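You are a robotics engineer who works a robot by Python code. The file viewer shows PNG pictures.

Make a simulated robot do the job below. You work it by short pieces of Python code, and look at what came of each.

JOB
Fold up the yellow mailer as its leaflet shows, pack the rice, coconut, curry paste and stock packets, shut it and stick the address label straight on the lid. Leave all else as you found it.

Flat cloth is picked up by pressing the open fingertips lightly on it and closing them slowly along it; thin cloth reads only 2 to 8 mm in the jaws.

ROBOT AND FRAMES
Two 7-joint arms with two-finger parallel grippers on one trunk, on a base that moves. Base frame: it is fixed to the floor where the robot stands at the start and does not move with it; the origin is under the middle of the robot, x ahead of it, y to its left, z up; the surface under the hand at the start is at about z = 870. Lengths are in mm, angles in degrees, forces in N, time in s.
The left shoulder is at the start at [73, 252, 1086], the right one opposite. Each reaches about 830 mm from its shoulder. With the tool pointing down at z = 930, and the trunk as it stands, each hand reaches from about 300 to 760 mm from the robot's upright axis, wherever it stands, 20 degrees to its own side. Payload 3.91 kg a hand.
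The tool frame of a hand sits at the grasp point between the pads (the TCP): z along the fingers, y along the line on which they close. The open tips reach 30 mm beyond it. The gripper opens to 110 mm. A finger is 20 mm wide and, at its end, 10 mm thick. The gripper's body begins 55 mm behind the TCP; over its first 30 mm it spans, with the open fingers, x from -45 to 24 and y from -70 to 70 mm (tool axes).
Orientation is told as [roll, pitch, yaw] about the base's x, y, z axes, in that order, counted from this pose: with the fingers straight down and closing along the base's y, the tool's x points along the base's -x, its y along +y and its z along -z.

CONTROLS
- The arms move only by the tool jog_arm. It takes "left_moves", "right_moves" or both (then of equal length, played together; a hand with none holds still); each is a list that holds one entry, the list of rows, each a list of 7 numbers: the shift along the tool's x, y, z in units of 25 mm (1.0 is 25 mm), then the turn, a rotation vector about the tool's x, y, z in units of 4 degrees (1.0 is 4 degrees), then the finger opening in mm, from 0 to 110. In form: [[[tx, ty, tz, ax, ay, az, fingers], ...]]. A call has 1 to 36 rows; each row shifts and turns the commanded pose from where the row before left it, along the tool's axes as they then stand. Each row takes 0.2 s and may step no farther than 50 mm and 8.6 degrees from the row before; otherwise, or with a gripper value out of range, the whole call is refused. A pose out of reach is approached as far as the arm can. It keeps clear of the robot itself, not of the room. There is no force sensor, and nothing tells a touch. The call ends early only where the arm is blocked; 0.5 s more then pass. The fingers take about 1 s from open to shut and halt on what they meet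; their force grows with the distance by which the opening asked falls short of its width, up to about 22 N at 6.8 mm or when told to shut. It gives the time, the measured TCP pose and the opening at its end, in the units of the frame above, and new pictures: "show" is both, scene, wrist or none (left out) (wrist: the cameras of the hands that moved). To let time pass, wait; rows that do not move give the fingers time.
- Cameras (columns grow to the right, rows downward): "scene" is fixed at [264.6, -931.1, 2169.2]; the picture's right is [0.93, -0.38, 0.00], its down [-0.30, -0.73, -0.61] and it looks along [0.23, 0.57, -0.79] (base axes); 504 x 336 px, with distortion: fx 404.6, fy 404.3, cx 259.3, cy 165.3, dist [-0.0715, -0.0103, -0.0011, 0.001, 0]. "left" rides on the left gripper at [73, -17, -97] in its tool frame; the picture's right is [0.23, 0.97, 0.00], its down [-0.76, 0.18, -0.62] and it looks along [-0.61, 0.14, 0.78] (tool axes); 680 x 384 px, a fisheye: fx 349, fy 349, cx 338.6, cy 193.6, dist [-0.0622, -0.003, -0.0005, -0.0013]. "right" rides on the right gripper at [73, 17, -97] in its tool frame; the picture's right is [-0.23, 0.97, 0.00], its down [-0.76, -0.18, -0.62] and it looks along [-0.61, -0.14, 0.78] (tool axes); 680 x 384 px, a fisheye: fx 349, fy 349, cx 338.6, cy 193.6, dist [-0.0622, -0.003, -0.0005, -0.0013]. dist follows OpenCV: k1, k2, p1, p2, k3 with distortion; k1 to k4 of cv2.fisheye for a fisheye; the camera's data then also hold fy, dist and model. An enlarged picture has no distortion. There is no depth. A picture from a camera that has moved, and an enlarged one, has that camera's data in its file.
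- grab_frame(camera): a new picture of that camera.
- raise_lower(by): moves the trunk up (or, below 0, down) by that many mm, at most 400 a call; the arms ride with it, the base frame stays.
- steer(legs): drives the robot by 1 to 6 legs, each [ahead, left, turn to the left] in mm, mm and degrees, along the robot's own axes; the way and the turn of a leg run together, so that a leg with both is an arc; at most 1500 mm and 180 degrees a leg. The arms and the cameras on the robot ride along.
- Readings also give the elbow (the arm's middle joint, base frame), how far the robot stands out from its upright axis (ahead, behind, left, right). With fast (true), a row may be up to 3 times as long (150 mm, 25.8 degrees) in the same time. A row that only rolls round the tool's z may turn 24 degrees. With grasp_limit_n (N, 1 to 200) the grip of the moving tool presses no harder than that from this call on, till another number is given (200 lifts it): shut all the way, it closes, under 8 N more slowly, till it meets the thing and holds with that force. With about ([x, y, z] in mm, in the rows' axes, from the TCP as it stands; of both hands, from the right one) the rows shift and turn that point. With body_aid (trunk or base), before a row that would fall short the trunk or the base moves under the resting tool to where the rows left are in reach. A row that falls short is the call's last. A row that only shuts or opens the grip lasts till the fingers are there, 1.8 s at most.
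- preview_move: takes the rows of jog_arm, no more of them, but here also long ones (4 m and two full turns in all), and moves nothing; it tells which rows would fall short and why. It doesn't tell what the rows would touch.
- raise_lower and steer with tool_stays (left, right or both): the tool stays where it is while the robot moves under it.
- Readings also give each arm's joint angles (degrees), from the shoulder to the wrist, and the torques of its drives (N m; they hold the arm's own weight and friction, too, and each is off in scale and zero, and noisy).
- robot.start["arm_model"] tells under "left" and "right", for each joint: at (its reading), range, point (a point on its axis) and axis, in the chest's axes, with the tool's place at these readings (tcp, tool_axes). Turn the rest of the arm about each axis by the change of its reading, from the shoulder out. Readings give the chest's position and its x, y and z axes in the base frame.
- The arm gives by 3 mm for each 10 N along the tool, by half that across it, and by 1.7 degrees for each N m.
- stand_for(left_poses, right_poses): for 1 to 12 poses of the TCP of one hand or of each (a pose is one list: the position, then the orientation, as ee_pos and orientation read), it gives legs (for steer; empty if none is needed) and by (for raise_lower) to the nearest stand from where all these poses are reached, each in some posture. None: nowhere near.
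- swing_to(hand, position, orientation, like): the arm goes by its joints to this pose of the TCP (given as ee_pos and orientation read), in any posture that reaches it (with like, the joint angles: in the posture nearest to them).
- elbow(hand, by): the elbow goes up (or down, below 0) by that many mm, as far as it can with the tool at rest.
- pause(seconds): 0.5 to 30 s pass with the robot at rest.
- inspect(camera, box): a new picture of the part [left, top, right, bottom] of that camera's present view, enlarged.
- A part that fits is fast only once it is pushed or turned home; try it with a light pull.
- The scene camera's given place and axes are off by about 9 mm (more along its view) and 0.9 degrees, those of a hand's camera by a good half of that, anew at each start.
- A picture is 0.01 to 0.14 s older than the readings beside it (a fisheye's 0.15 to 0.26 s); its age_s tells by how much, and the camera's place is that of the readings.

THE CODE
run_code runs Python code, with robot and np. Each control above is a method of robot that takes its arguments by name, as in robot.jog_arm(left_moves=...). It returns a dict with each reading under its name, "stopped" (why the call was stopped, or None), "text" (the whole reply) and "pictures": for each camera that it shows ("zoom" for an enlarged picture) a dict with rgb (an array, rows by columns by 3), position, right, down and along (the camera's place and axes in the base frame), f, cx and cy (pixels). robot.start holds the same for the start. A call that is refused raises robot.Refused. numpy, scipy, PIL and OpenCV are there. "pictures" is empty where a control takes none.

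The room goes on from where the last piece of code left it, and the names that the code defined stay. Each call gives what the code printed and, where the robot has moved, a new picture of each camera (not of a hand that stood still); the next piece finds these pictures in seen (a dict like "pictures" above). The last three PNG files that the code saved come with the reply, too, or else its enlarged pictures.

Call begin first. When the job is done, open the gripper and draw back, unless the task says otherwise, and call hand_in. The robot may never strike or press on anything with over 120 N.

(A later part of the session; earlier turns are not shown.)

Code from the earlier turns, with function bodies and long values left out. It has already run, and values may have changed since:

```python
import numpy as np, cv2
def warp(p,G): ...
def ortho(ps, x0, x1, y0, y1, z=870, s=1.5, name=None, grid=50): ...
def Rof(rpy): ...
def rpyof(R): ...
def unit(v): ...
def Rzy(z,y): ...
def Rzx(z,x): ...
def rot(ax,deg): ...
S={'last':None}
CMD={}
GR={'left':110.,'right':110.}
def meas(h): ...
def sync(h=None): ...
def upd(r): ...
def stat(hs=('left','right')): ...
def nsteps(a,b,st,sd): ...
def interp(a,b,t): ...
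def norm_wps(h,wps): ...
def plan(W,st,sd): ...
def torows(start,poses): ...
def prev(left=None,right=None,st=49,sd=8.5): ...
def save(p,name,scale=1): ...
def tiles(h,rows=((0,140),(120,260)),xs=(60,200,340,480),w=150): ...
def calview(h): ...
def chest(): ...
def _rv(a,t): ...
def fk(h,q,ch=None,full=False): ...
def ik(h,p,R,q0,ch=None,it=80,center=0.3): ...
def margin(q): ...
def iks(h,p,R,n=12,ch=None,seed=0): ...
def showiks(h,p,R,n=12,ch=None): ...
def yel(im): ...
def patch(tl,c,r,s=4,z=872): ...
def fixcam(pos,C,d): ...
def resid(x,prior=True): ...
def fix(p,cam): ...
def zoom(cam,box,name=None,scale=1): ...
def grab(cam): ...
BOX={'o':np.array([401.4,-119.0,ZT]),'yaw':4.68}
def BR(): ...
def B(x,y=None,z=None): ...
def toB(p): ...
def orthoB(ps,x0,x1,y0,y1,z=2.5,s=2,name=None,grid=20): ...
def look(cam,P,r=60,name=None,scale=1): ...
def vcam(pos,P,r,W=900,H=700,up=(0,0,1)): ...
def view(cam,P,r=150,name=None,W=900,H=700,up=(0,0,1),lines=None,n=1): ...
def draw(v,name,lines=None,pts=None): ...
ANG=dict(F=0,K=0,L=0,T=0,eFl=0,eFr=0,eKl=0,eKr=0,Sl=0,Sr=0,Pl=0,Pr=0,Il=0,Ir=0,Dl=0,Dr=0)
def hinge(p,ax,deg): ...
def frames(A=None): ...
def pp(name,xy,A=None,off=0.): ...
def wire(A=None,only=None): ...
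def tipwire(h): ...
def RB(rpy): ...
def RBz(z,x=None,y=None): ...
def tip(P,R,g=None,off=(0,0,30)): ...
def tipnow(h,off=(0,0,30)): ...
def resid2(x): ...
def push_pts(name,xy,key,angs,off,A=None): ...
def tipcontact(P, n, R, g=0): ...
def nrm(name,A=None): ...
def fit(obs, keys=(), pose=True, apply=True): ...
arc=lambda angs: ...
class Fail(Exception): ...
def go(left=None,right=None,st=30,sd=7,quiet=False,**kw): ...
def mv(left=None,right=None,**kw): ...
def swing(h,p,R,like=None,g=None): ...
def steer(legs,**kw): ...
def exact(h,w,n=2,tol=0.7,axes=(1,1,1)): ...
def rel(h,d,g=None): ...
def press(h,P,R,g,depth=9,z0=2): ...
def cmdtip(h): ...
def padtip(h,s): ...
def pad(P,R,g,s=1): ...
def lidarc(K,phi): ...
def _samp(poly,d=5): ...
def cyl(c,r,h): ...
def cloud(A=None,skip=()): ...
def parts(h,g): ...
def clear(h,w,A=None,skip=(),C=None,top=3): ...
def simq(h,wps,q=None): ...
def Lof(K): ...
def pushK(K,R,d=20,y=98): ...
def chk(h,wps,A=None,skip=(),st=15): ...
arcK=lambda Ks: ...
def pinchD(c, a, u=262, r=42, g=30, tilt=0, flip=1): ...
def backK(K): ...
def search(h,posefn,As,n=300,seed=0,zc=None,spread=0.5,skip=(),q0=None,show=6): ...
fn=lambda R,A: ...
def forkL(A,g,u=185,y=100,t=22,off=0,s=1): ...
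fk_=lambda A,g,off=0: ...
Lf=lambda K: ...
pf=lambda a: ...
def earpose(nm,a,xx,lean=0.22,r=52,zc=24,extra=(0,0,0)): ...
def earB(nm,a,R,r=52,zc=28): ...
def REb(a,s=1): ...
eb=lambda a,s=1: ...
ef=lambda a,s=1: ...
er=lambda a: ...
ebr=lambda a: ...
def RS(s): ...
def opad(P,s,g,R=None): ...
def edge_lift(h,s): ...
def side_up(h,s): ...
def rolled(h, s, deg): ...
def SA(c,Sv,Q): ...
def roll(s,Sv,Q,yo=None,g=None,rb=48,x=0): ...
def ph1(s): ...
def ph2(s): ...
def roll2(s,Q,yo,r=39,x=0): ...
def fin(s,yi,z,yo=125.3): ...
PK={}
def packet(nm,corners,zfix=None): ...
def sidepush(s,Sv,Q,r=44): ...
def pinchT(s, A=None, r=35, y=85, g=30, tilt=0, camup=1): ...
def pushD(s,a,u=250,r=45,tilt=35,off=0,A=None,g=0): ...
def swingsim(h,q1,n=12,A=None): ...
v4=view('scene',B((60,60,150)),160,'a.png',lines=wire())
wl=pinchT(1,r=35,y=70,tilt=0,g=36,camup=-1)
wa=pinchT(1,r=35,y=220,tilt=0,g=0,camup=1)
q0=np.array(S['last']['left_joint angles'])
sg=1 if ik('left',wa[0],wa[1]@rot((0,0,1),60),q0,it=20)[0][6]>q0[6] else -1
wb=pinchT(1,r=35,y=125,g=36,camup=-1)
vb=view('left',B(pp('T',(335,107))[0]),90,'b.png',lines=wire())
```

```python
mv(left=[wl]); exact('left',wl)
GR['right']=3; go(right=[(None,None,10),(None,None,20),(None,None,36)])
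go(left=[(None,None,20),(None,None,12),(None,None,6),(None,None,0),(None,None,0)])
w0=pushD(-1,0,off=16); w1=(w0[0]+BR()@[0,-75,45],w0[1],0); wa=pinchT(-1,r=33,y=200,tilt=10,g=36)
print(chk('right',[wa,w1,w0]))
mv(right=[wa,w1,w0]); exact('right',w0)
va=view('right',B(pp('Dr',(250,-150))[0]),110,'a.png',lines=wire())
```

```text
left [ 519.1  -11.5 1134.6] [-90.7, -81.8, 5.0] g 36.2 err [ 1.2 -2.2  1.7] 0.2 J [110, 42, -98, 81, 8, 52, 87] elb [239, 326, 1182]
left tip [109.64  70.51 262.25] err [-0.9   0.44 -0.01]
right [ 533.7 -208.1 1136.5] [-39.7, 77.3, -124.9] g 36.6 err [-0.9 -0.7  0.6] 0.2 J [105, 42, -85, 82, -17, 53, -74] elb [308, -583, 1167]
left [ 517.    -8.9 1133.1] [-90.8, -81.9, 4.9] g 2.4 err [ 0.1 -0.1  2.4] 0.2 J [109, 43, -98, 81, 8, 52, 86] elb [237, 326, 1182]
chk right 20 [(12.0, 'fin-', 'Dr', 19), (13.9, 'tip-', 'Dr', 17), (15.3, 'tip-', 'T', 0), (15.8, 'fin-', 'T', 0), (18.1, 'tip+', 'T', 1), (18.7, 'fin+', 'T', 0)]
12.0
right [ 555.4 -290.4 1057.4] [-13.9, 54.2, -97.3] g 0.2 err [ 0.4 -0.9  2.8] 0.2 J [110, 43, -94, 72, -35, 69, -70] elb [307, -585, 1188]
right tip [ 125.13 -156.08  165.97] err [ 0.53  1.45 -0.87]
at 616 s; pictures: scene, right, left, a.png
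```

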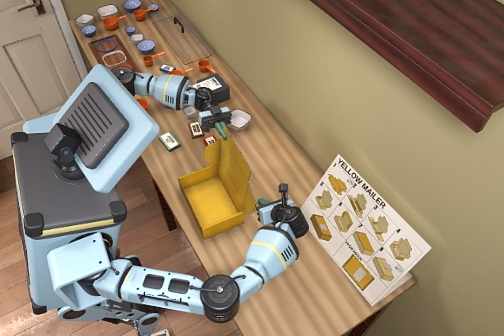

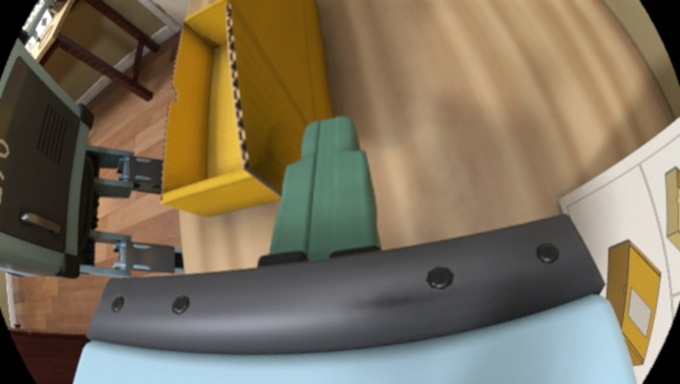

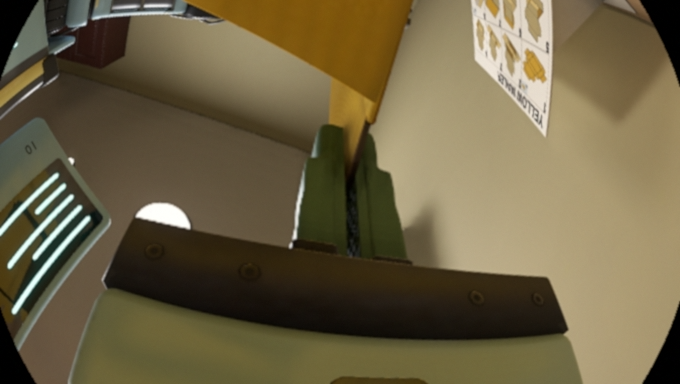

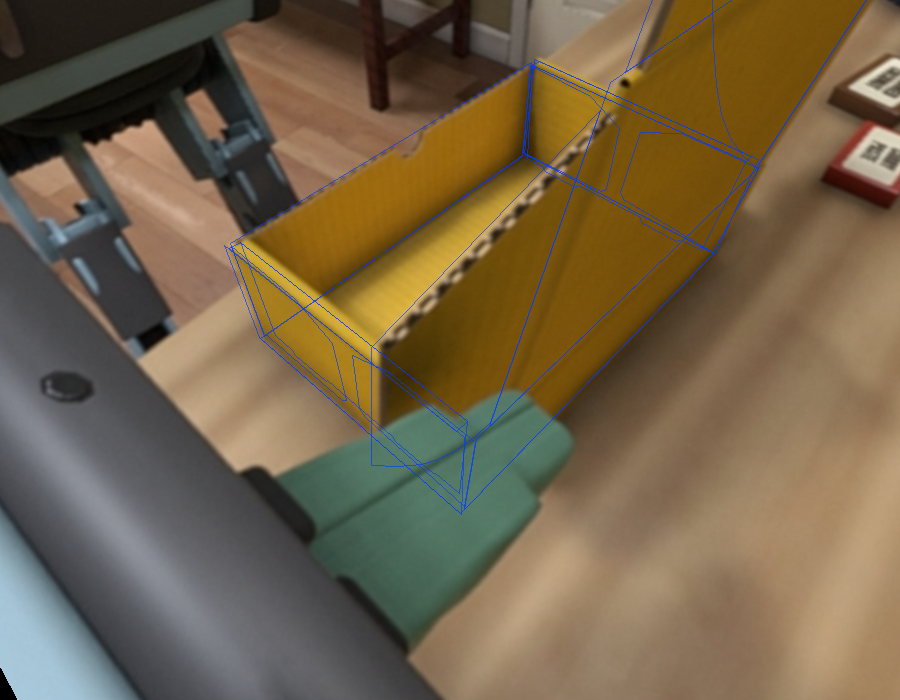

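```python
mv(right=[pushD(-1,a) for a in (0,9,18,27,36,45,55,65,75,85,95,105,113,122)],st=10)
upd(robot.pause(seconds=1.5))
print(tipnow('right'))
vh=view('scene',B((60,-60,150)),160,'c.png',lines=wire({'Dr':122}))
mv(right=[pushD(-1,a) for a in (112,100,90,80)]+[pushD(-1,80,off=25)],st=10)
upd(robot.pause(seconds=2))
ANG['Dr']=88
vb=view('right',B(pp('Dr',(250,-150))[0]),110,'b.png',lines=wire())
v4=view('scene',B((60,-60,150)),160,'a.png',lines=wire())
```

```text
right [ 475.2 -235.3 1058. ] [-14.0, 54.0, -97.4] g 0.2 err [ 1.  -2.2  1. ] 0.3 J [112, 49, -96, 96, -40, 53, -57] elb [290, -613, 1191]
[ 49.06 -97.5  170.18]
right [ 496.9 -288.3 1056.2] [-13.9, 54.2, -97.4] g 0.2 err [-0.3 -0.3  1.8] 0.3 J [110, 52, -94, 89, -38, 61, -64] elb [276, -625, 1189]
at 626 s; pictures: scene, right, c.png, b.png, a.png
```

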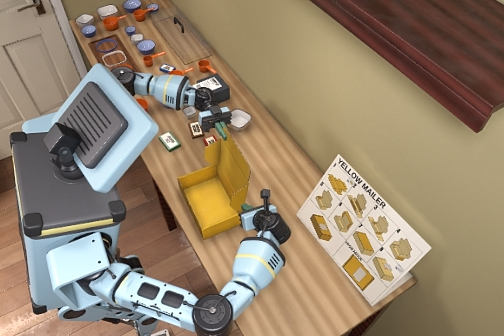

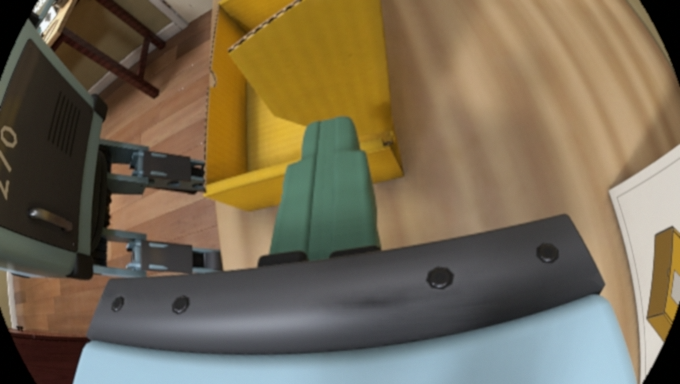

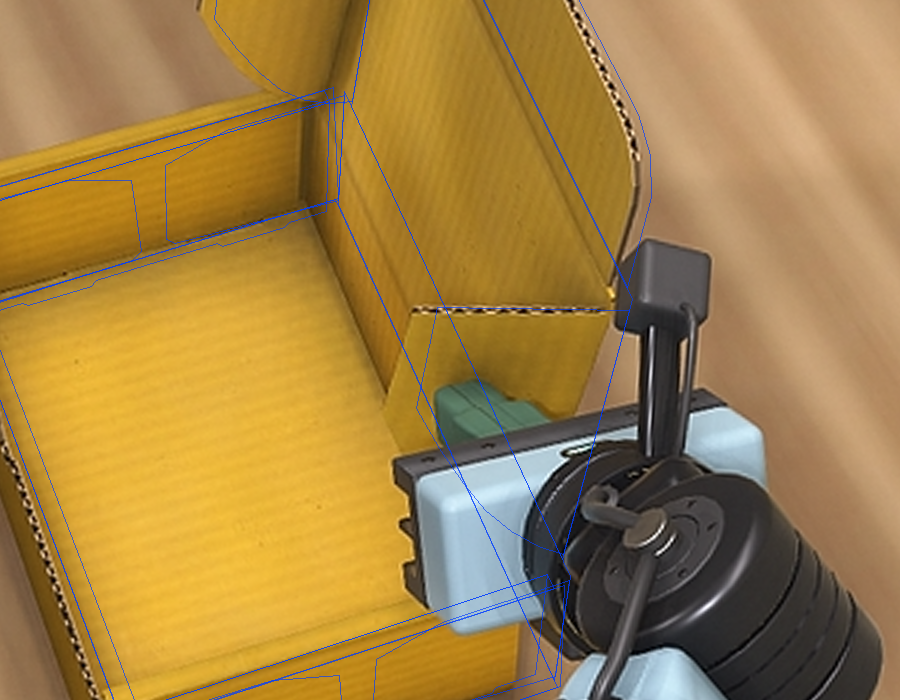

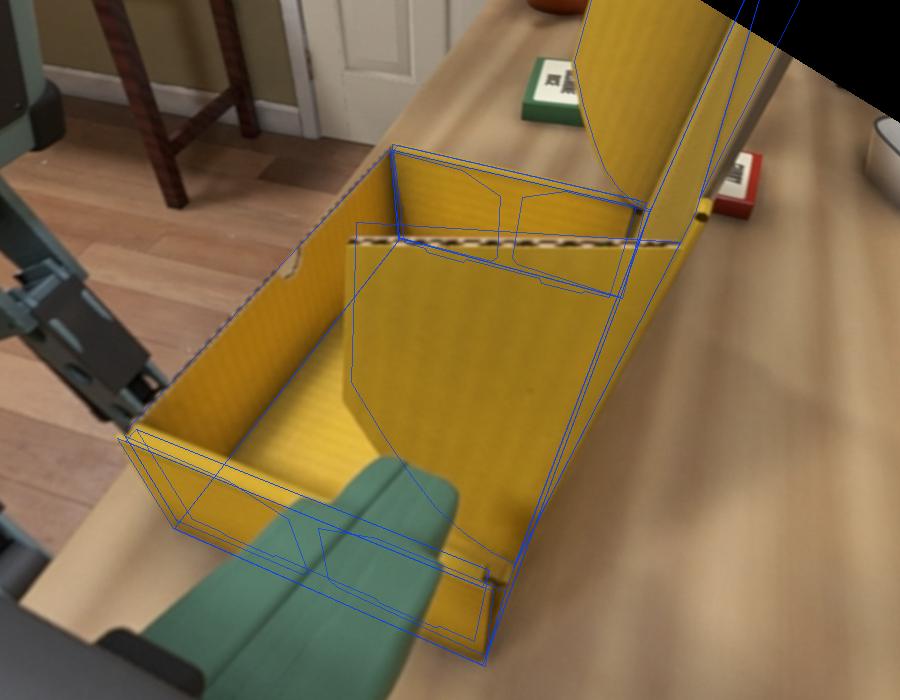

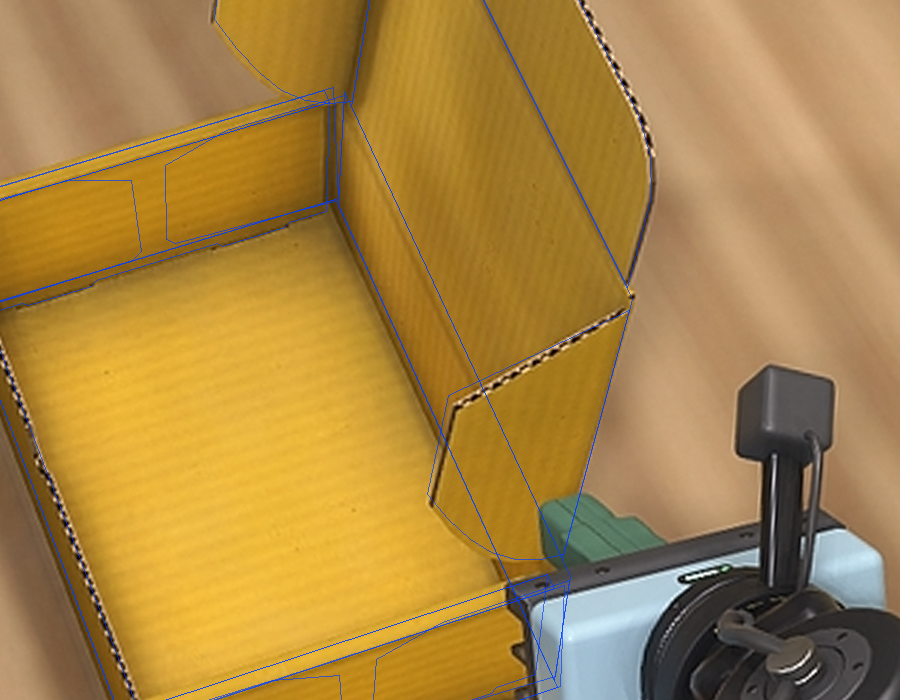

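```python
mv(right=[pushD(-1,a) for a in (85,95,105,113,121,129)],st=10)
upd(robot.pause(seconds=1.5))
mv(right=[pushD(-1,a) for a in (120,110,100,90,80)]+[pushD(-1,80,off=25)],st=10)
upd(robot.pause(seconds=2))
ANG['Dr']=90
vb=view('right',B(pp('Dr',(250,-150))[0]),110,'b.png',lines=wire())
v4=view('scene',B((60,0,150)),200,'a.png',lines=wire())
```

```text
right [ 478.5 -229.3 1056.6] [-14.0, 53.9, -97.3] g 0.2 err [ 1.6 -0.9 -0. ] 0.3 J [112, 47, -96, 95, -40, 53, -57] elb [296, -607, 1192]
right [ 496.9 -288.2 1055.6] [-13.8, 54.1, -97.3] g 0.2 err [-0.3 -0.2  1.2] 0.3 J [111, 52, -95, 90, -37, 61, -64] elb [276, -626, 1188]
at 634 s; pictures: scene, b.png, a.png
```

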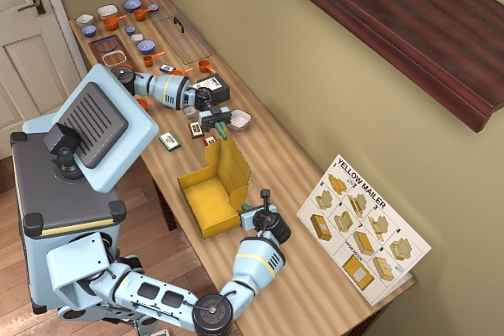

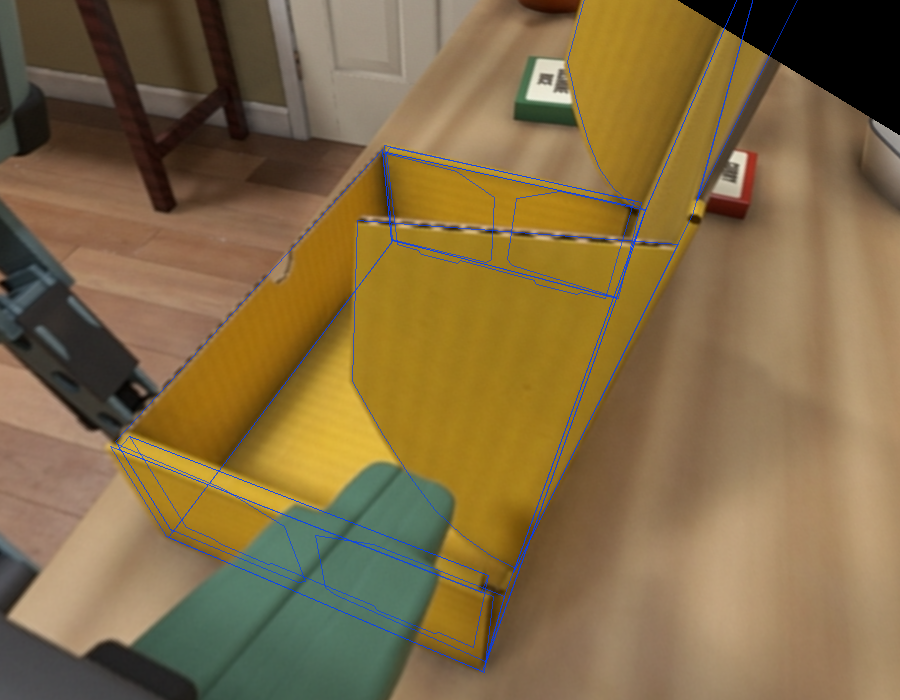

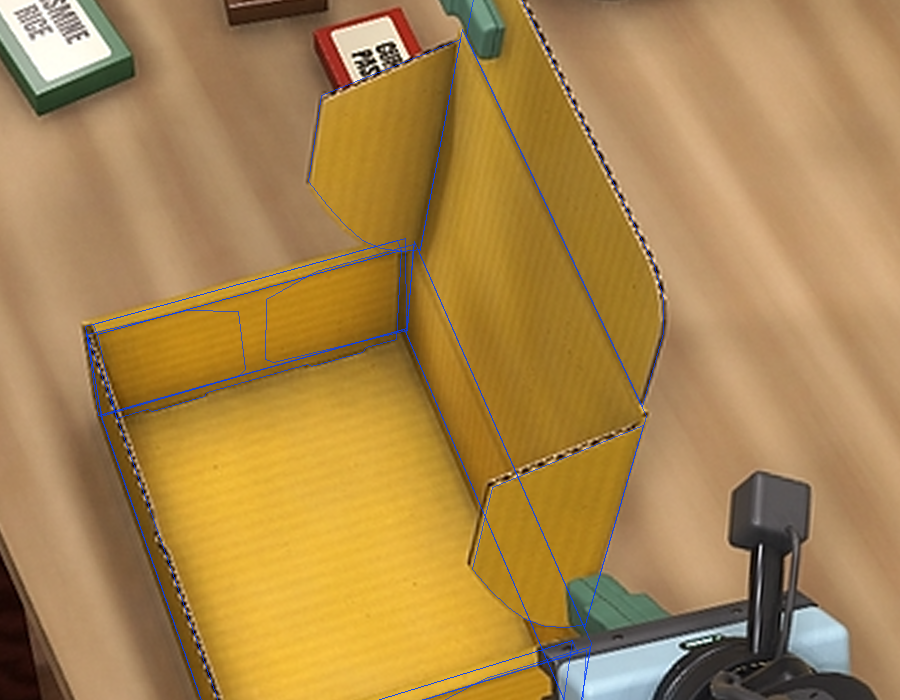

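```python
Rv=RBz((0,1,-0.12),x=(0,0,1))
mv(right=[rel('right',[0,-70,30]),tip((30,-250,215),Rv,90)])
for T in (0,60,80,90,100,104):
    w=pinchT(1,{'T':T},r=52,y=84,g=2.4,camup=-1); print(T,clear('left',w,{'T':T},skip=('T',)))
GR['left']=3; go(left=[(None,None,10),(None,None,20),(None,None,30)])
wl=pinchT(1,r=52,y=84,g=30,camup=-1); mv(left=[wl]); exact('left',wl)
upd(robot.pause(seconds=0.5))
va=view('right',B((70,0,180)),200,'a.png',lines=wire()+tipwire('left'))
vb=view('left',B(pp('T',(335,107))[0]),90,'b.png',lines=wire())
```

```text
right [ 466.  -394.3 1090. ] [1.3, 82.9, -84.9] g 89.4 err [ 0.5 -0.3  0.7] 0.5 J [95, 69, -83, 91, -10, 67, -95] elb [192, -690, 1154]
0 [(40.8, 'tip+', 'L'), (40.8, 'tip-', 'L'), (39.3, 'fin+', 'L'), (39.3, 'fin-', 'L'), (45.8, 'fin+', 'Dl')]
60 [(29.4, 'tip-', 'Dl'), (37.5, 'tip+', 'Dl'), (25.7, 'fin-', 'Dl'), (36.4, 'fin+', 'Dl'), (39.3, 'fin+', 'L')]
80 [(15.6, 'tip-', 'Dl'), (26.4, 'tip+', 'Dl'), (11.5, 'fin-', 'Dl'), (25.8, 'fin+', 'Dl'), (39.3, 'fin+', 'L')]
90 [(8.2, 'tip-', 'Dl'), (19.8, 'tip+', 'Dl'), (4.2, 'fin-', 'Dl'), (19.4, 'fin+', 'Dl'), (39.3, 'fin-', 'L')]
100 [(0.8, 'tip-', 'Dl'), (12.8, 'tip+', 'Dl'), (0.3, 'fin-', 'Dl'), (12.7, 'fin+', 'Dl'), (36.1, 'fin-', 'L')]
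104 [(-2.3, 'tip-', 'Dl'), (9.9, 'tip+', 'Dl'), (0.3, 'fin-', 'Dl'), (9.9, 'fin+', 'Dl'), (34.5, 'fin-', 'L')]
left [ 518.   -10.2 1133.1] [-88.8, -81.9, 3.1] g 30.2 err [ 1.1 -1.4  2.4] 0.2 J [110, 43, -98, 82, 8, 52, 86] elb [238, 326, 1180]
left [ 520.3    2.1 1152.5] [-88.4, -82.0, 2.7] g 30.2 err [ 1.1 -2.7  2.8] 0.2 J [112, 44, -98, 81, 7, 54, 89] elb [232, 329, 1192]
left tip [112.76  85.82 278.51] err [-0.24  1.81 -0.45]
at 640 s; pictures: scene, right, left, a.png, b.png
```

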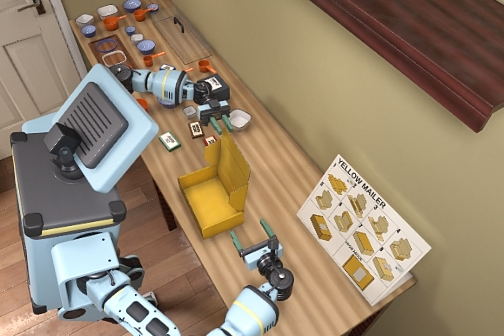

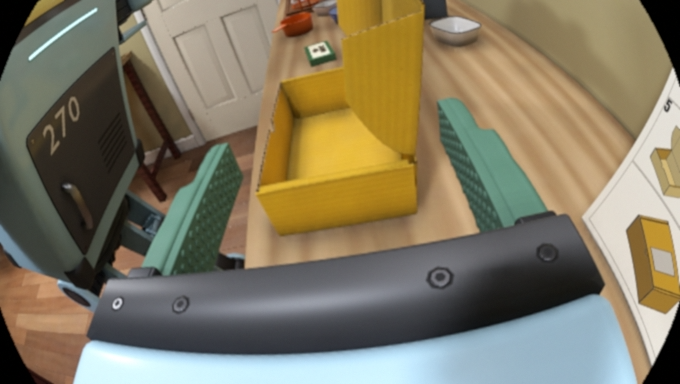

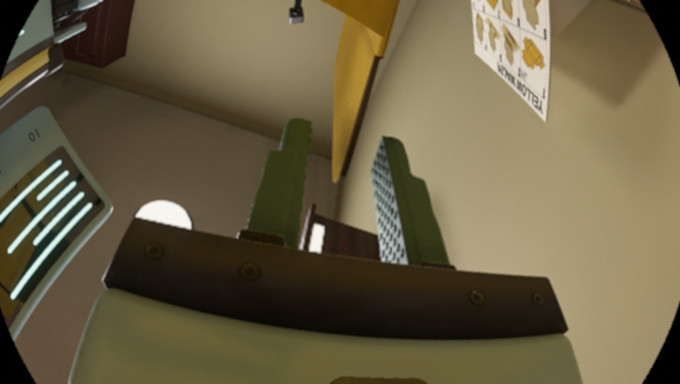

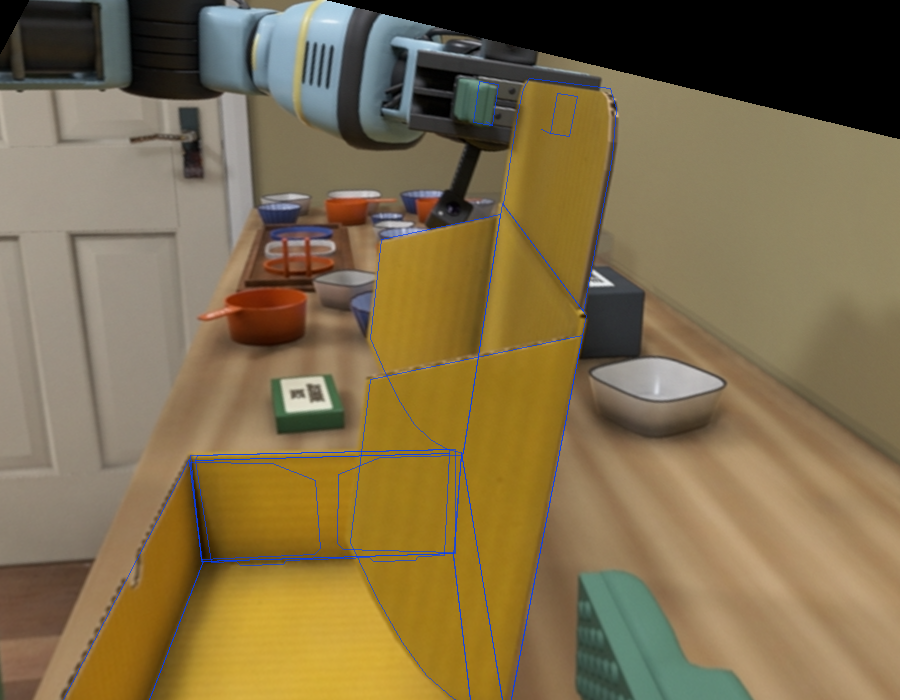

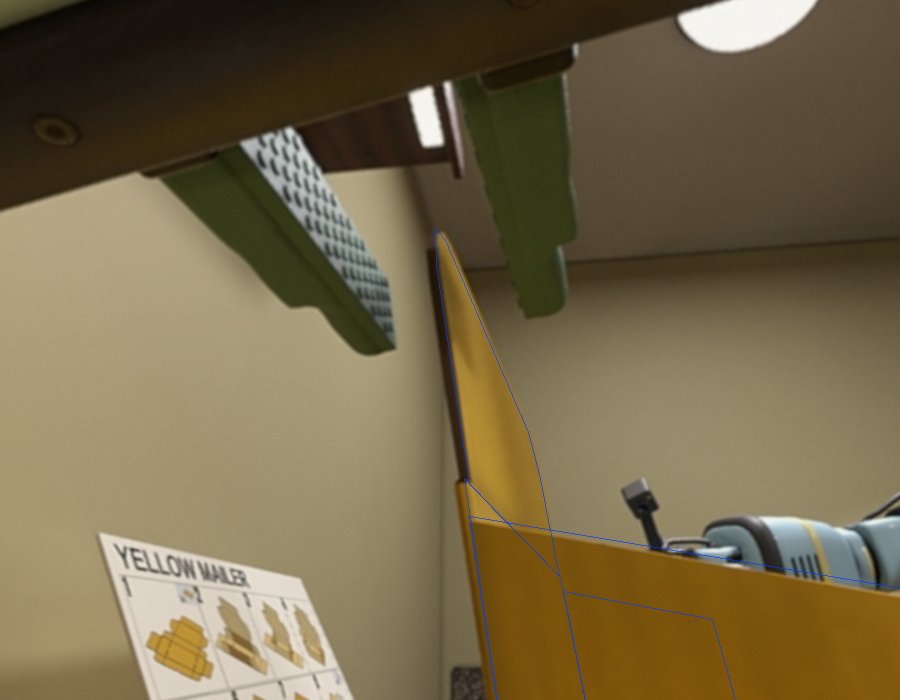

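```python
go(left=[(None,None,20),(None,None,12),(None,None,6),(None,None,0),(None,None,0),(None,None,0)],grasp_limit_n=10)
def arc(h,P0,ax,angs,base=None,g=None):
    p,R=base if base is not None else CMD[h]; c=B(P0); a=BR()@np.array(ax,float)
    return [(c+rot(a,t)@(p-c),rot(a,t)@R,g) for t in angs]
cT=pp('T',(307.5,0))[0]; baseT=CMD['left']; print(cT)
mv(left=arc('left',cT,(0,-1,0),range(5,51,5),baseT),sd=5)
upd(robot.pause(seconds=0.5))
va=view('right',B((50,0,160)),200,'a.png',lines=wire({'T':50}))
v4=view('scene',B((40,0,150)),230,'c.png',lines=wire({'T':50}))
```

```text
left [ 519.7    5.9 1149.2] [-88.9, -81.9, 3.1] g 2.3 err [0.6 0.2 1.9] 0.2 J [111, 44, -98, 80, 7, 54, 89] elb [231, 328, 1189]
[105.53   0.   227.56]
left [ 479.2    5.3 1138.3] [90.6, -48.0, -176.2] g 3.3 err [0.1 2.5 3. ] 0.4 J [102, 50, -87, 92, -2, 49, 44] elb [203, 357, 1159]
at 647 s; pictures: scene, left, a.png, c.png
```

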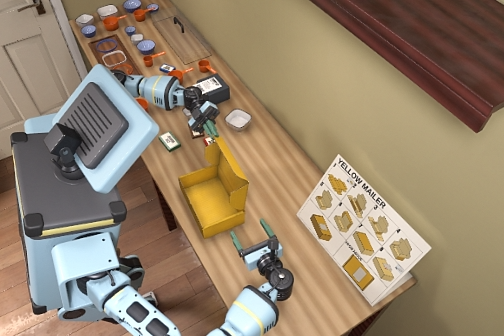

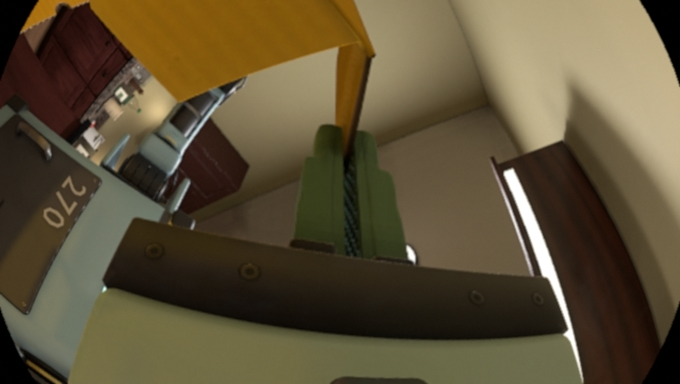

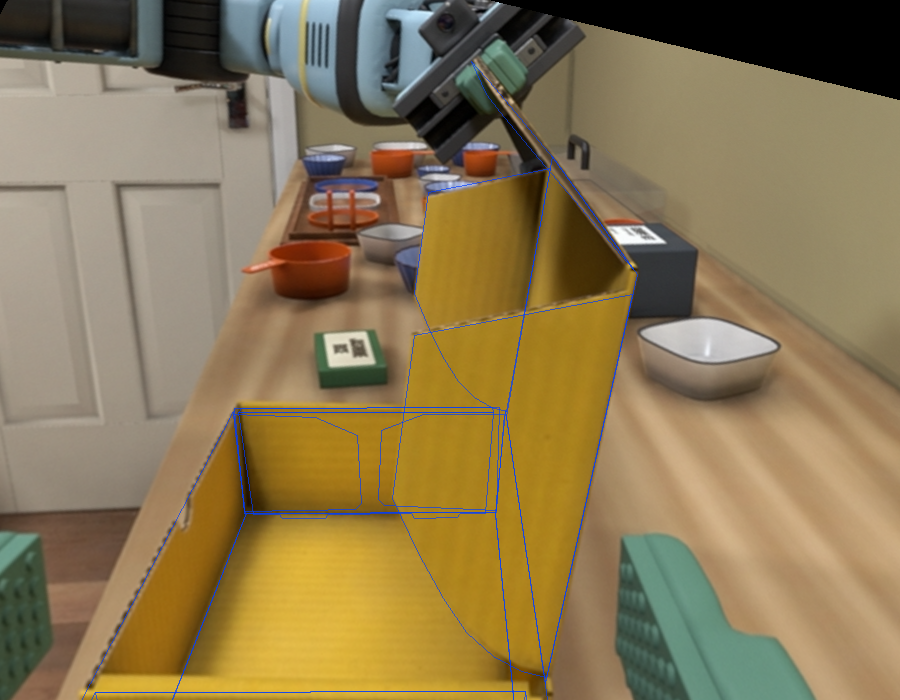

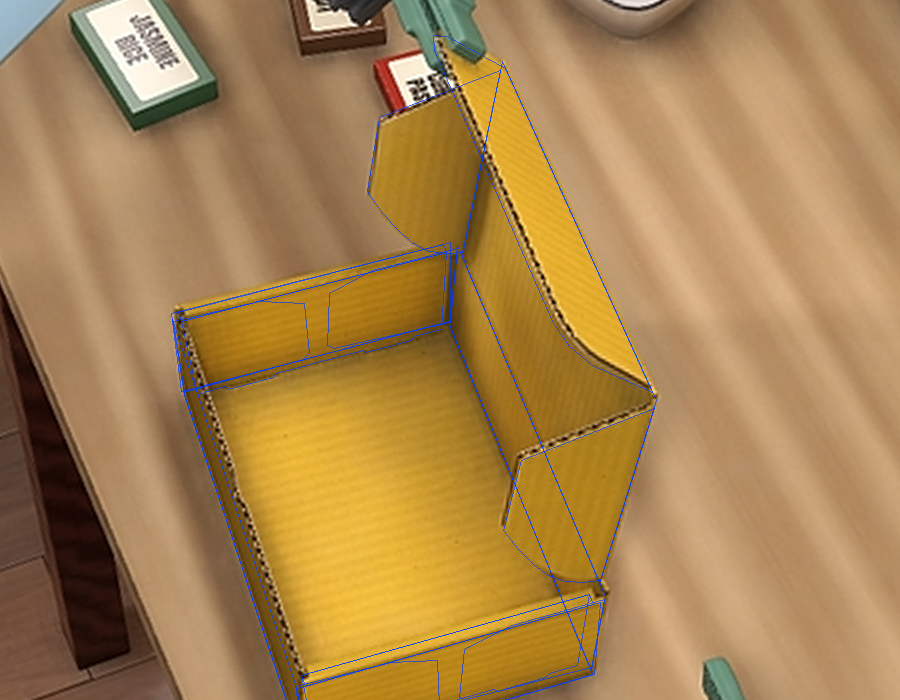

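```python
mv(left=arc('left',cT,(0,-1,0),range(55,101,5),baseT),sd=5)
upd(robot.pause(seconds=1))
va=view('right',B((50,0,160)),200,'b.png',lines=wire({'T':100}))
mv(left=arc('left',cT,(0,-1,0),range(95,67,-5),baseT),sd=5)
GR['left']=3; go(left=[(None,None,10),(None,None,18),(None,None,26)],grasp_limit_n=200)
mv(left=[rel('left',[0,70,0])])
upd(robot.pause(seconds=1))
ANG['T']=65
va=view('right',B((50,0,160)),200,'a.png',lines=wire())
v4=view('scene',B((40,0,150)),230,'c.png',lines=wire())
```

```text
left [ 463.7    1.4 1096.1] [90.0, 1.9, -175.8] g 2.6 err [ 1.2 -0.2 -0.7] 0.1 J [89, 51, -75, 95, -13, 48, -4] elb [186, 357, 1112]
left [ 468.1    2.1 1121.8] [89.8, -27.8, -175.8] g 2.3 err [-0.3  0.1 -0. ] 0.3 J [97, 51, -82, 95, -8, 48, 26] elb [194, 362, 1138]
left [ 468.     1.4 1121.3] [89.8, -27.8, -175.8] g 26.4 err [-0.4 -0.6 -0.5] 0.3 J [97, 51, -82, 95, -8, 47, 25] elb [193, 360, 1136]
left [ 462.6   73.5 1122.7] [89.8, -28.0, -175.8] g 26.4 err [-0.7  1.7  0.9] 0.2 J [96, 58, -81, 91, -6, 58, 24] elb [166, 384, 1146]
at 655 s; pictures: scene, left, b.png, a.png, c.png
```

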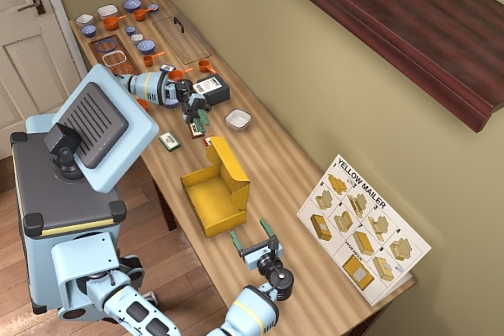

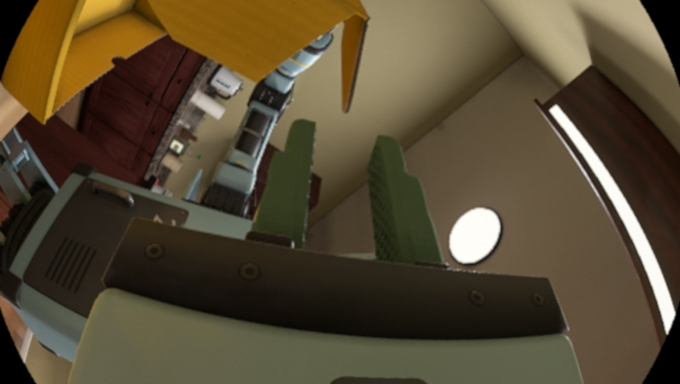

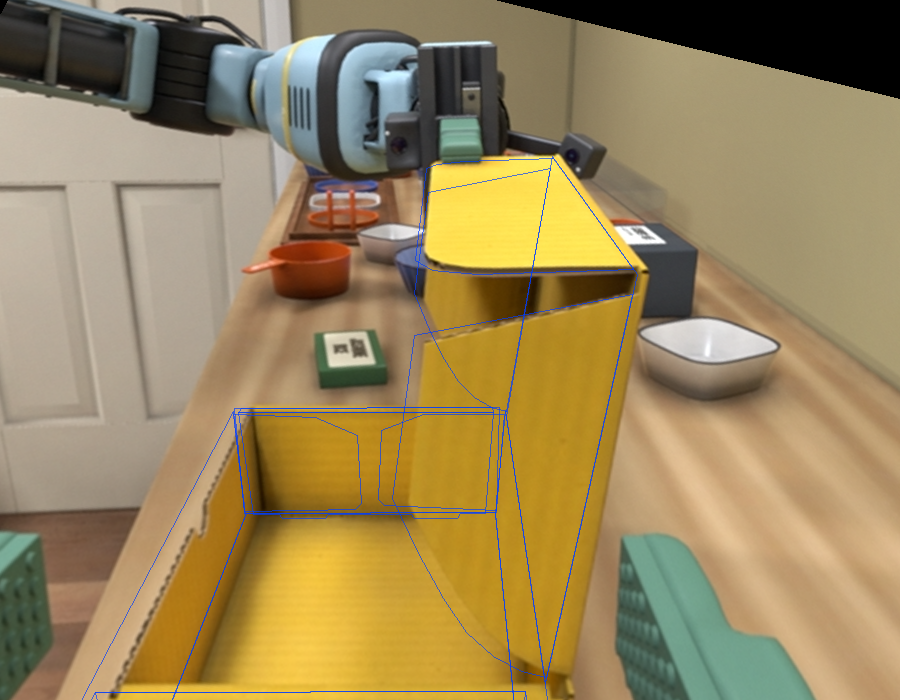

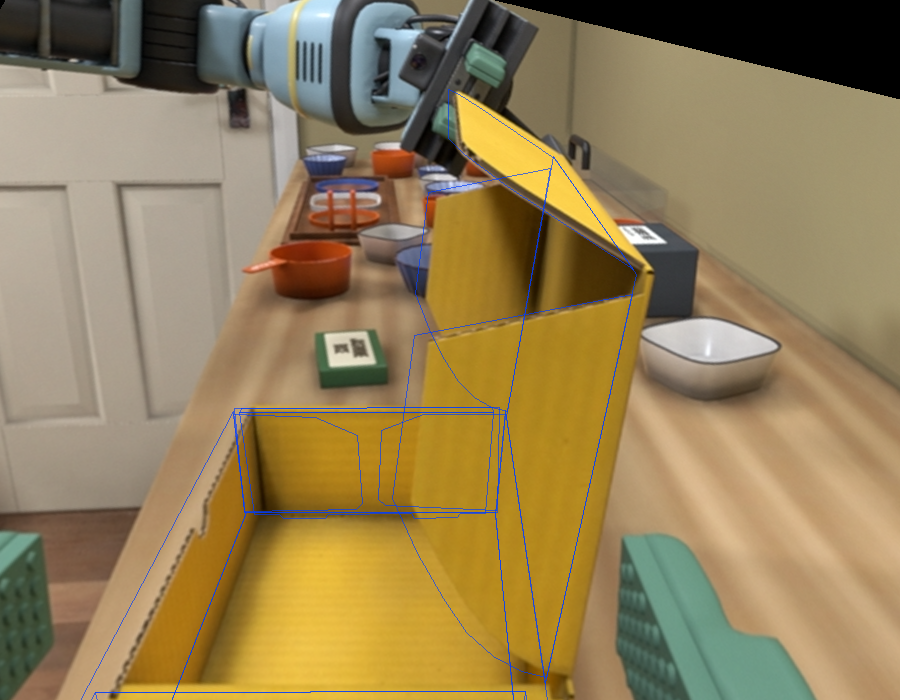

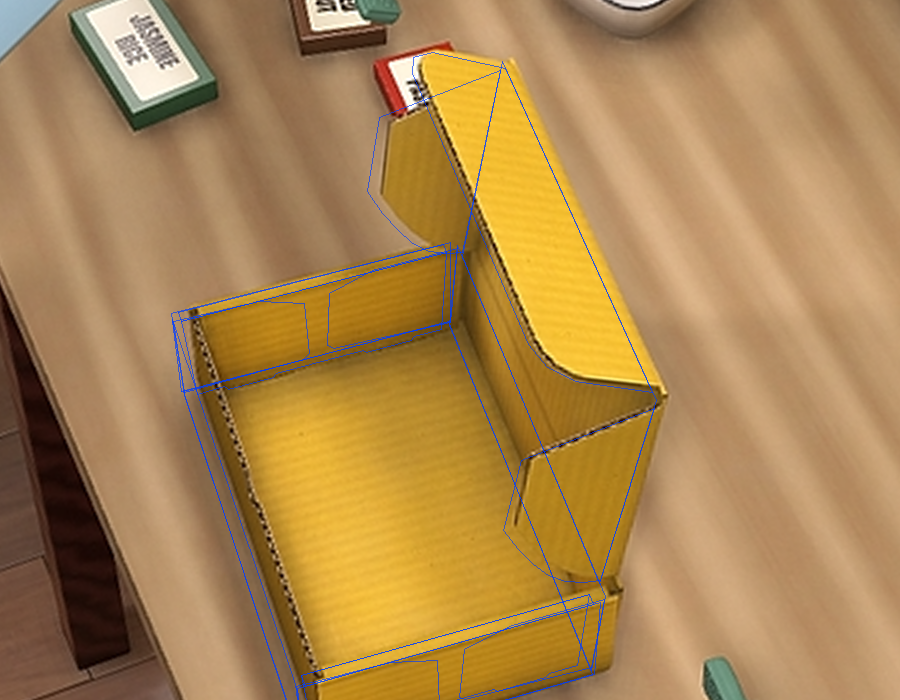

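```python
fit([(va,(251,412),'F',(-152,120.5)),(va,(262,513),'base',(-78.3,115.8),1.2),(va,(648,271),'L',(307.5,-112.5)),(va,(430,341),'Dr',(279,-176)),(va,(437,195),'Dl',(279,176)),(va,(457,93),'T',(374.5,88)),
 (v4,(193,311),'F',(-152,120.5)),(v4,(318,675),'F',(-152,-120.5)),(v4,(621,596),'Sr',(80.5,-197)),(v4,(528,457),'Dr',(279,-176)),(v4,(389,122),'Dl',(279,176)),(v4,(665,394),'L',(307.5,-112.5))],keys=['L','T','Dl','Dr'])
draw(va,'a.png',wire()); draw(v4,'c.png',wire())
print(PK)
```

```text
pose [ 425.25 -114.48  870.7 ] 4.12 d [10.13  2.68 -0.08] {'L': -2.3, 'T': 64.5, 'Dl': 92.8, 'Dr': 89.5} res [1.1 2.  0.5 0.5 1.2 1.4 0.8 1.  0.9 0.6 0.8 0.3]
{'rice': {'c': array([348.71, 251.42, 889.67]), 'L': np.float64(92.5724444405155), 'W': np.float64(56.15949910371067), 'H': np.float64(18.969635525407966), 'yaw': np.float64(14.48754976048122), 'C': array([[364.25, 303.38, 889.67],
       [387.47, 213.78, 889.67],
       [333.11, 199.42, 889.67],
       [310.01, 289.09, 889.67]])}, 'coco': {'c': array([473.71, 275.49, 886.72]), 'L': np.float64(83.61696092235373), 'W': np.float64(53.556479853474315), 'H': np.float64(16.023077922517814), 'yaw': np.float64(-3.11632914045655), 'C': array([[502.83, 315.78, 886.72],
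       [498.07, 232.32, 886.72],
       [444.81, 235.16, 886.72],
       [449.14, 318.69, 886.72]])}, 'curry': {'c': array([512.89, 173.54, 885.42]), 'L': np.float64(73.6114034546752), 'W': np.float64(47.94541017093745), 'H': np.float64(14.71557248882823), 'yaw': np.float64(5.509964030606013), 'C': array([[533.4 , 212.47, 885.42],
       [540.11, 138.96, 885.42],
       [492.72, 134.84, 885.42],
       [485.3 , 207.88, 885.42]])}}
at 655 s; pictures: a.png, c.png
```

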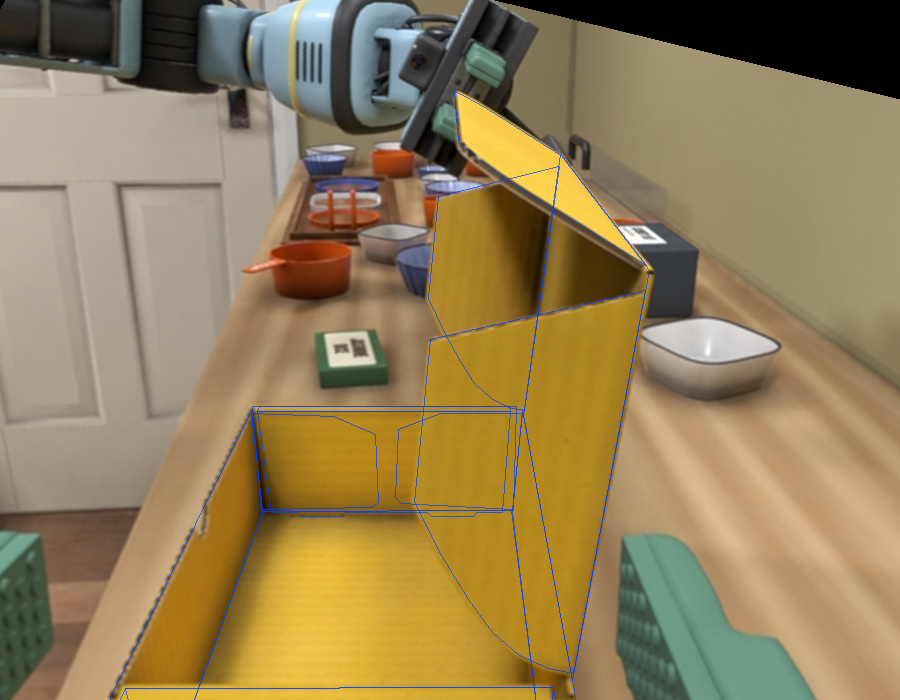

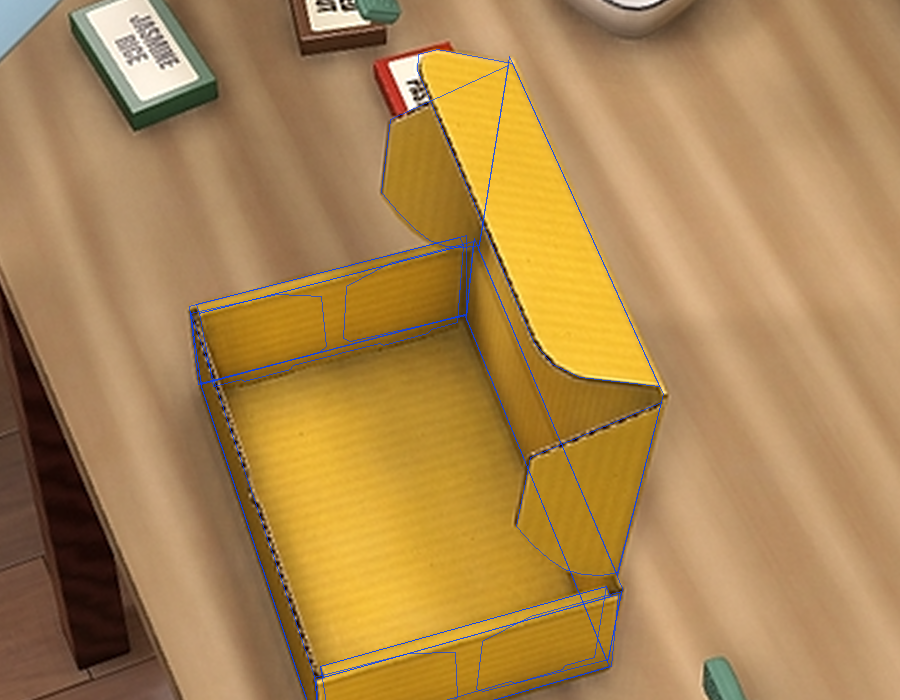

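```python
def Rpk(yaw,tilt): # closing axis along the packet's long axis, camera toward the robot, wrist leaning toward the robot
    return rot((0,0,1),yaw)@rot((0,1,0),-tilt)@Rof([0,0,0])
print(np.round(Rpk(0,15),2))
SLOT={'rice':(27,-44),'coco':(-33,-48),'curry':(-33,53),'stock':(27,55)}
for nm,(x,y) in SLOT.items():
    L=PK[nm]['L'] if nm in PK else 70
    for tl in (0,10,15):
        R=Rpk(BOX['yaw'],tl); w=tip((x,y,2.4+5),R,L+8); print(nm,tl,clear('left',w))
R1=RBz((0,-1,-1),x=(0,-1,1)); 
wps=[rel('left',[-30,90,0]),tip((0,290,230),R1,60),(np.array([400,250,1050.]),Rpk(10,15),105)]
print(chk('left',wps)); print([np.round(q).astype(int).tolist() for q,e in simq('left',norm_wps('left',wps))])
mv(left=wps)
upd(robot.pause(seconds=0.5))
vp=view('left',(430,240,880),170,'a.png',lines=[np.r_[PK[k]['C'],PK[k]['C'][:1]] for k in PK],up=(1,0,0.3))
```

```text
[[-0.97  0.    0.26]
 [ 0.    1.    0.  ]
 [-0.26  0.   -0.97]]
rice 0 [(5.0, 'tip+', 'base'), (5.0, 'tip-', 'base'), (-21.1, 'motor', 'T'), (1.6, 'body', 'Dr'), (7.5, 'fin-', 'Ir')]
rice 10 [(3.3, 'tip-', 'base'), (3.3, 'tip+', 'base'), (2.1, 'body', 'Dr'), (7.5, 'fin-', 'Ir'), (7.5, 'fin-', 'Pr')]
rice 15 [(2.5, 'tip-', 'base'), (2.5, 'tip+', 'base'), (7.5, 'fin-', 'Ir'), (7.5, 'fin-', 'Pr'), (10.0, 'body', 'Pr')]
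coco 0 [(5.0, 'tip+', 'base'), (5.0, 'tip-', 'base'), (8.0, 'fin-', 'Ir'), (8.0, 'fin-', 'Pr'), (11.5, 'fin-', 'eFr')]
coco 10 [(3.3, 'tip+', 'base'), (3.3, 'tip-', 'base'), (8.0, 'fin-', 'Ir'), (8.0, 'fin-', 'Pr'), (11.4, 'body', 'Pr')]
coco 15 [(2.5, 'tip+', 'base'), (2.5, 'tip-', 'base'), (8.0, 'fin-', 'Ir'), (8.0, 'fin-', 'Pr'), (8.1, 'body', 'Pr')]
curry 0 [(5.0, 'tip+', 'base'), (5.0, 'tip-', 'base'), (8.0, 'fin+', 'Il'), (8.0, 'fin+', 'Pl'), (11.5, 'fin+', 'eFl')]
curry 10 [(3.3, 'tip-', 'base'), (3.3, 'tip+', 'base'), (8.0, 'fin+', 'Il'), (8.0, 'fin+', 'Pl'), (11.1, 'body', 'Pl')]
curry 15 [(2.5, 'tip-', 'base'), (2.5, 'tip+', 'base'), (7.6, 'body', 'Pl'), (7.6, 'body', 'Il'), (8.0, 'fin+', 'Il')]
stock 0 [(5.0, 'tip+', 'base'), (5.0, 'tip-', 'base'), (-21.1, 'motor', 'T'), (-12.7, 'body', 'Dl'), (5.2, 'motor', 'Dl')]
stock 10 [(3.3, 'tip+', 'base'), (3.3, 'tip-', 'base'), (0.0, 'body', 'Dl'), (5.2, 'motor', 'Dl'), (7.8, 'fin+', 'Il')]
stock 15 [(2.5, 'tip+', 'base'), (2.5, 'tip-', 'base'), (7.3, 'motor', 'Dl'), (7.4, 'body', 'Pl'), (7.5, 'body', 'Il')]
chk left 45 [(57.0, 'tip-', 'Dl', 0), (57.6, 'tip+', 'T', 0), (85.5, 'fin-', 'Dl', 0), (87.5, 'fin+', 'T', 0), (89.5, 'fin-', 'T', 0), (93.6, 'fin+', 'Dl', 0)]
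57.0
[[93, 68, -77, 90, -5, 69, 23], [102, 70, -68, 97, -51, 83, -61], [110, 71, -82, 116, -98, 87, -130]]
left [ 400.1  249.  1049.1] [0.1, -14.7, 9.9] g 105.0 err [ 0.1 -1.  -0.9] 0.3 J [104, 70, -75, 116, -99, 90, -130] elb [106, 416, 1186]
at 664 s; pictures: scene, left, a.png
```

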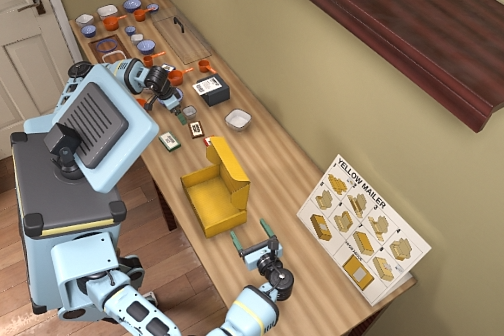

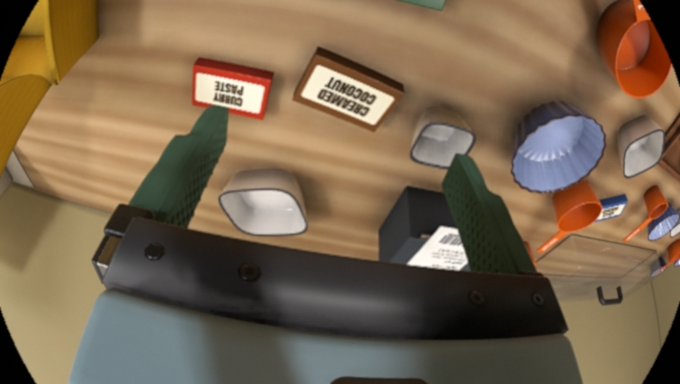

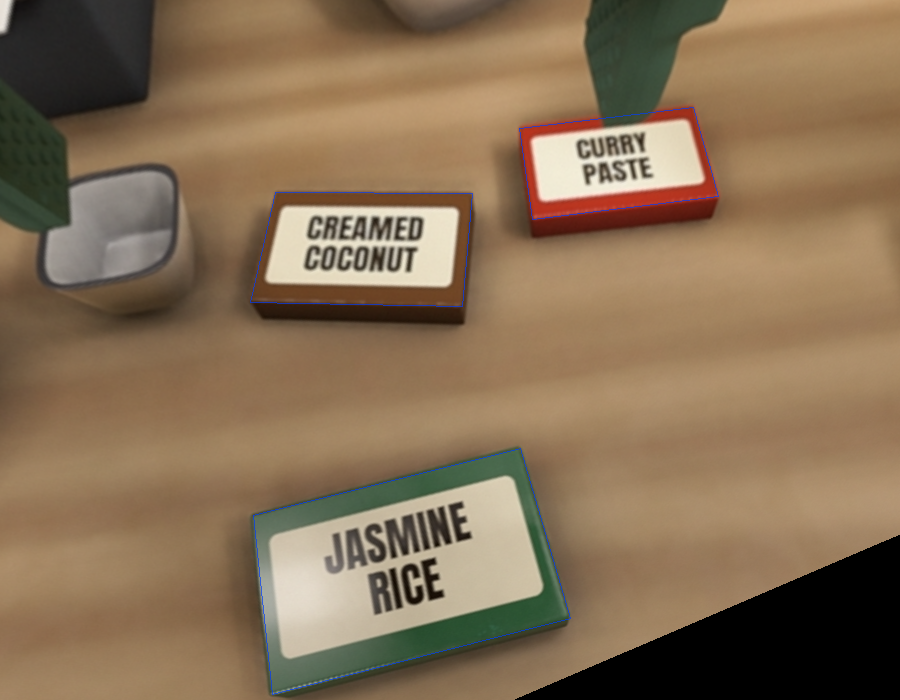

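```python
def pkpose(nm,tilt,z,g):
    k=PK[nm]; R=Rpk(k['yaw'],tilt); P=np.array([k['c'][0],k['c'][1],870.7+z])+rot((0,0,1),k['yaw'])@[6*np.tan(np.radians(tilt)),0,0]
    return (P-R@[0,0,30],R,g)
TL={'rice':17,'coco':4,'curry':4,'stock':17}
w1=pkpose('rice',17,80,110); w2=pkpose('rice',17,32,110); w3=pkpose('rice',17,7,110)
print(prev(left=[w1,w2,w3])[:200])
mv(left=[w1,w2]); exact('left',w2)
vp=view('left',PK['rice']['c'],90,'a.png',lines=[np.r_[PK[k]['C'],PK[k]['C'][:1]] for k in PK]+tipwire('left'),up=(1,0,0.3))
```

```text
every row is in reach
left [342.6 247.1 929.5] [-0.1, -16.9, 14.2] g 109.0 err [ 0.6 -2.6 -1.9] 0.3 J [89, 79, -82, 128, -116, 74, -118] elb [52, 429, 1160]
left tip [-48.29 370.99  32.58] err [0.   0.32 0.61]
at 667 s; pictures: scene, left, a.png
```

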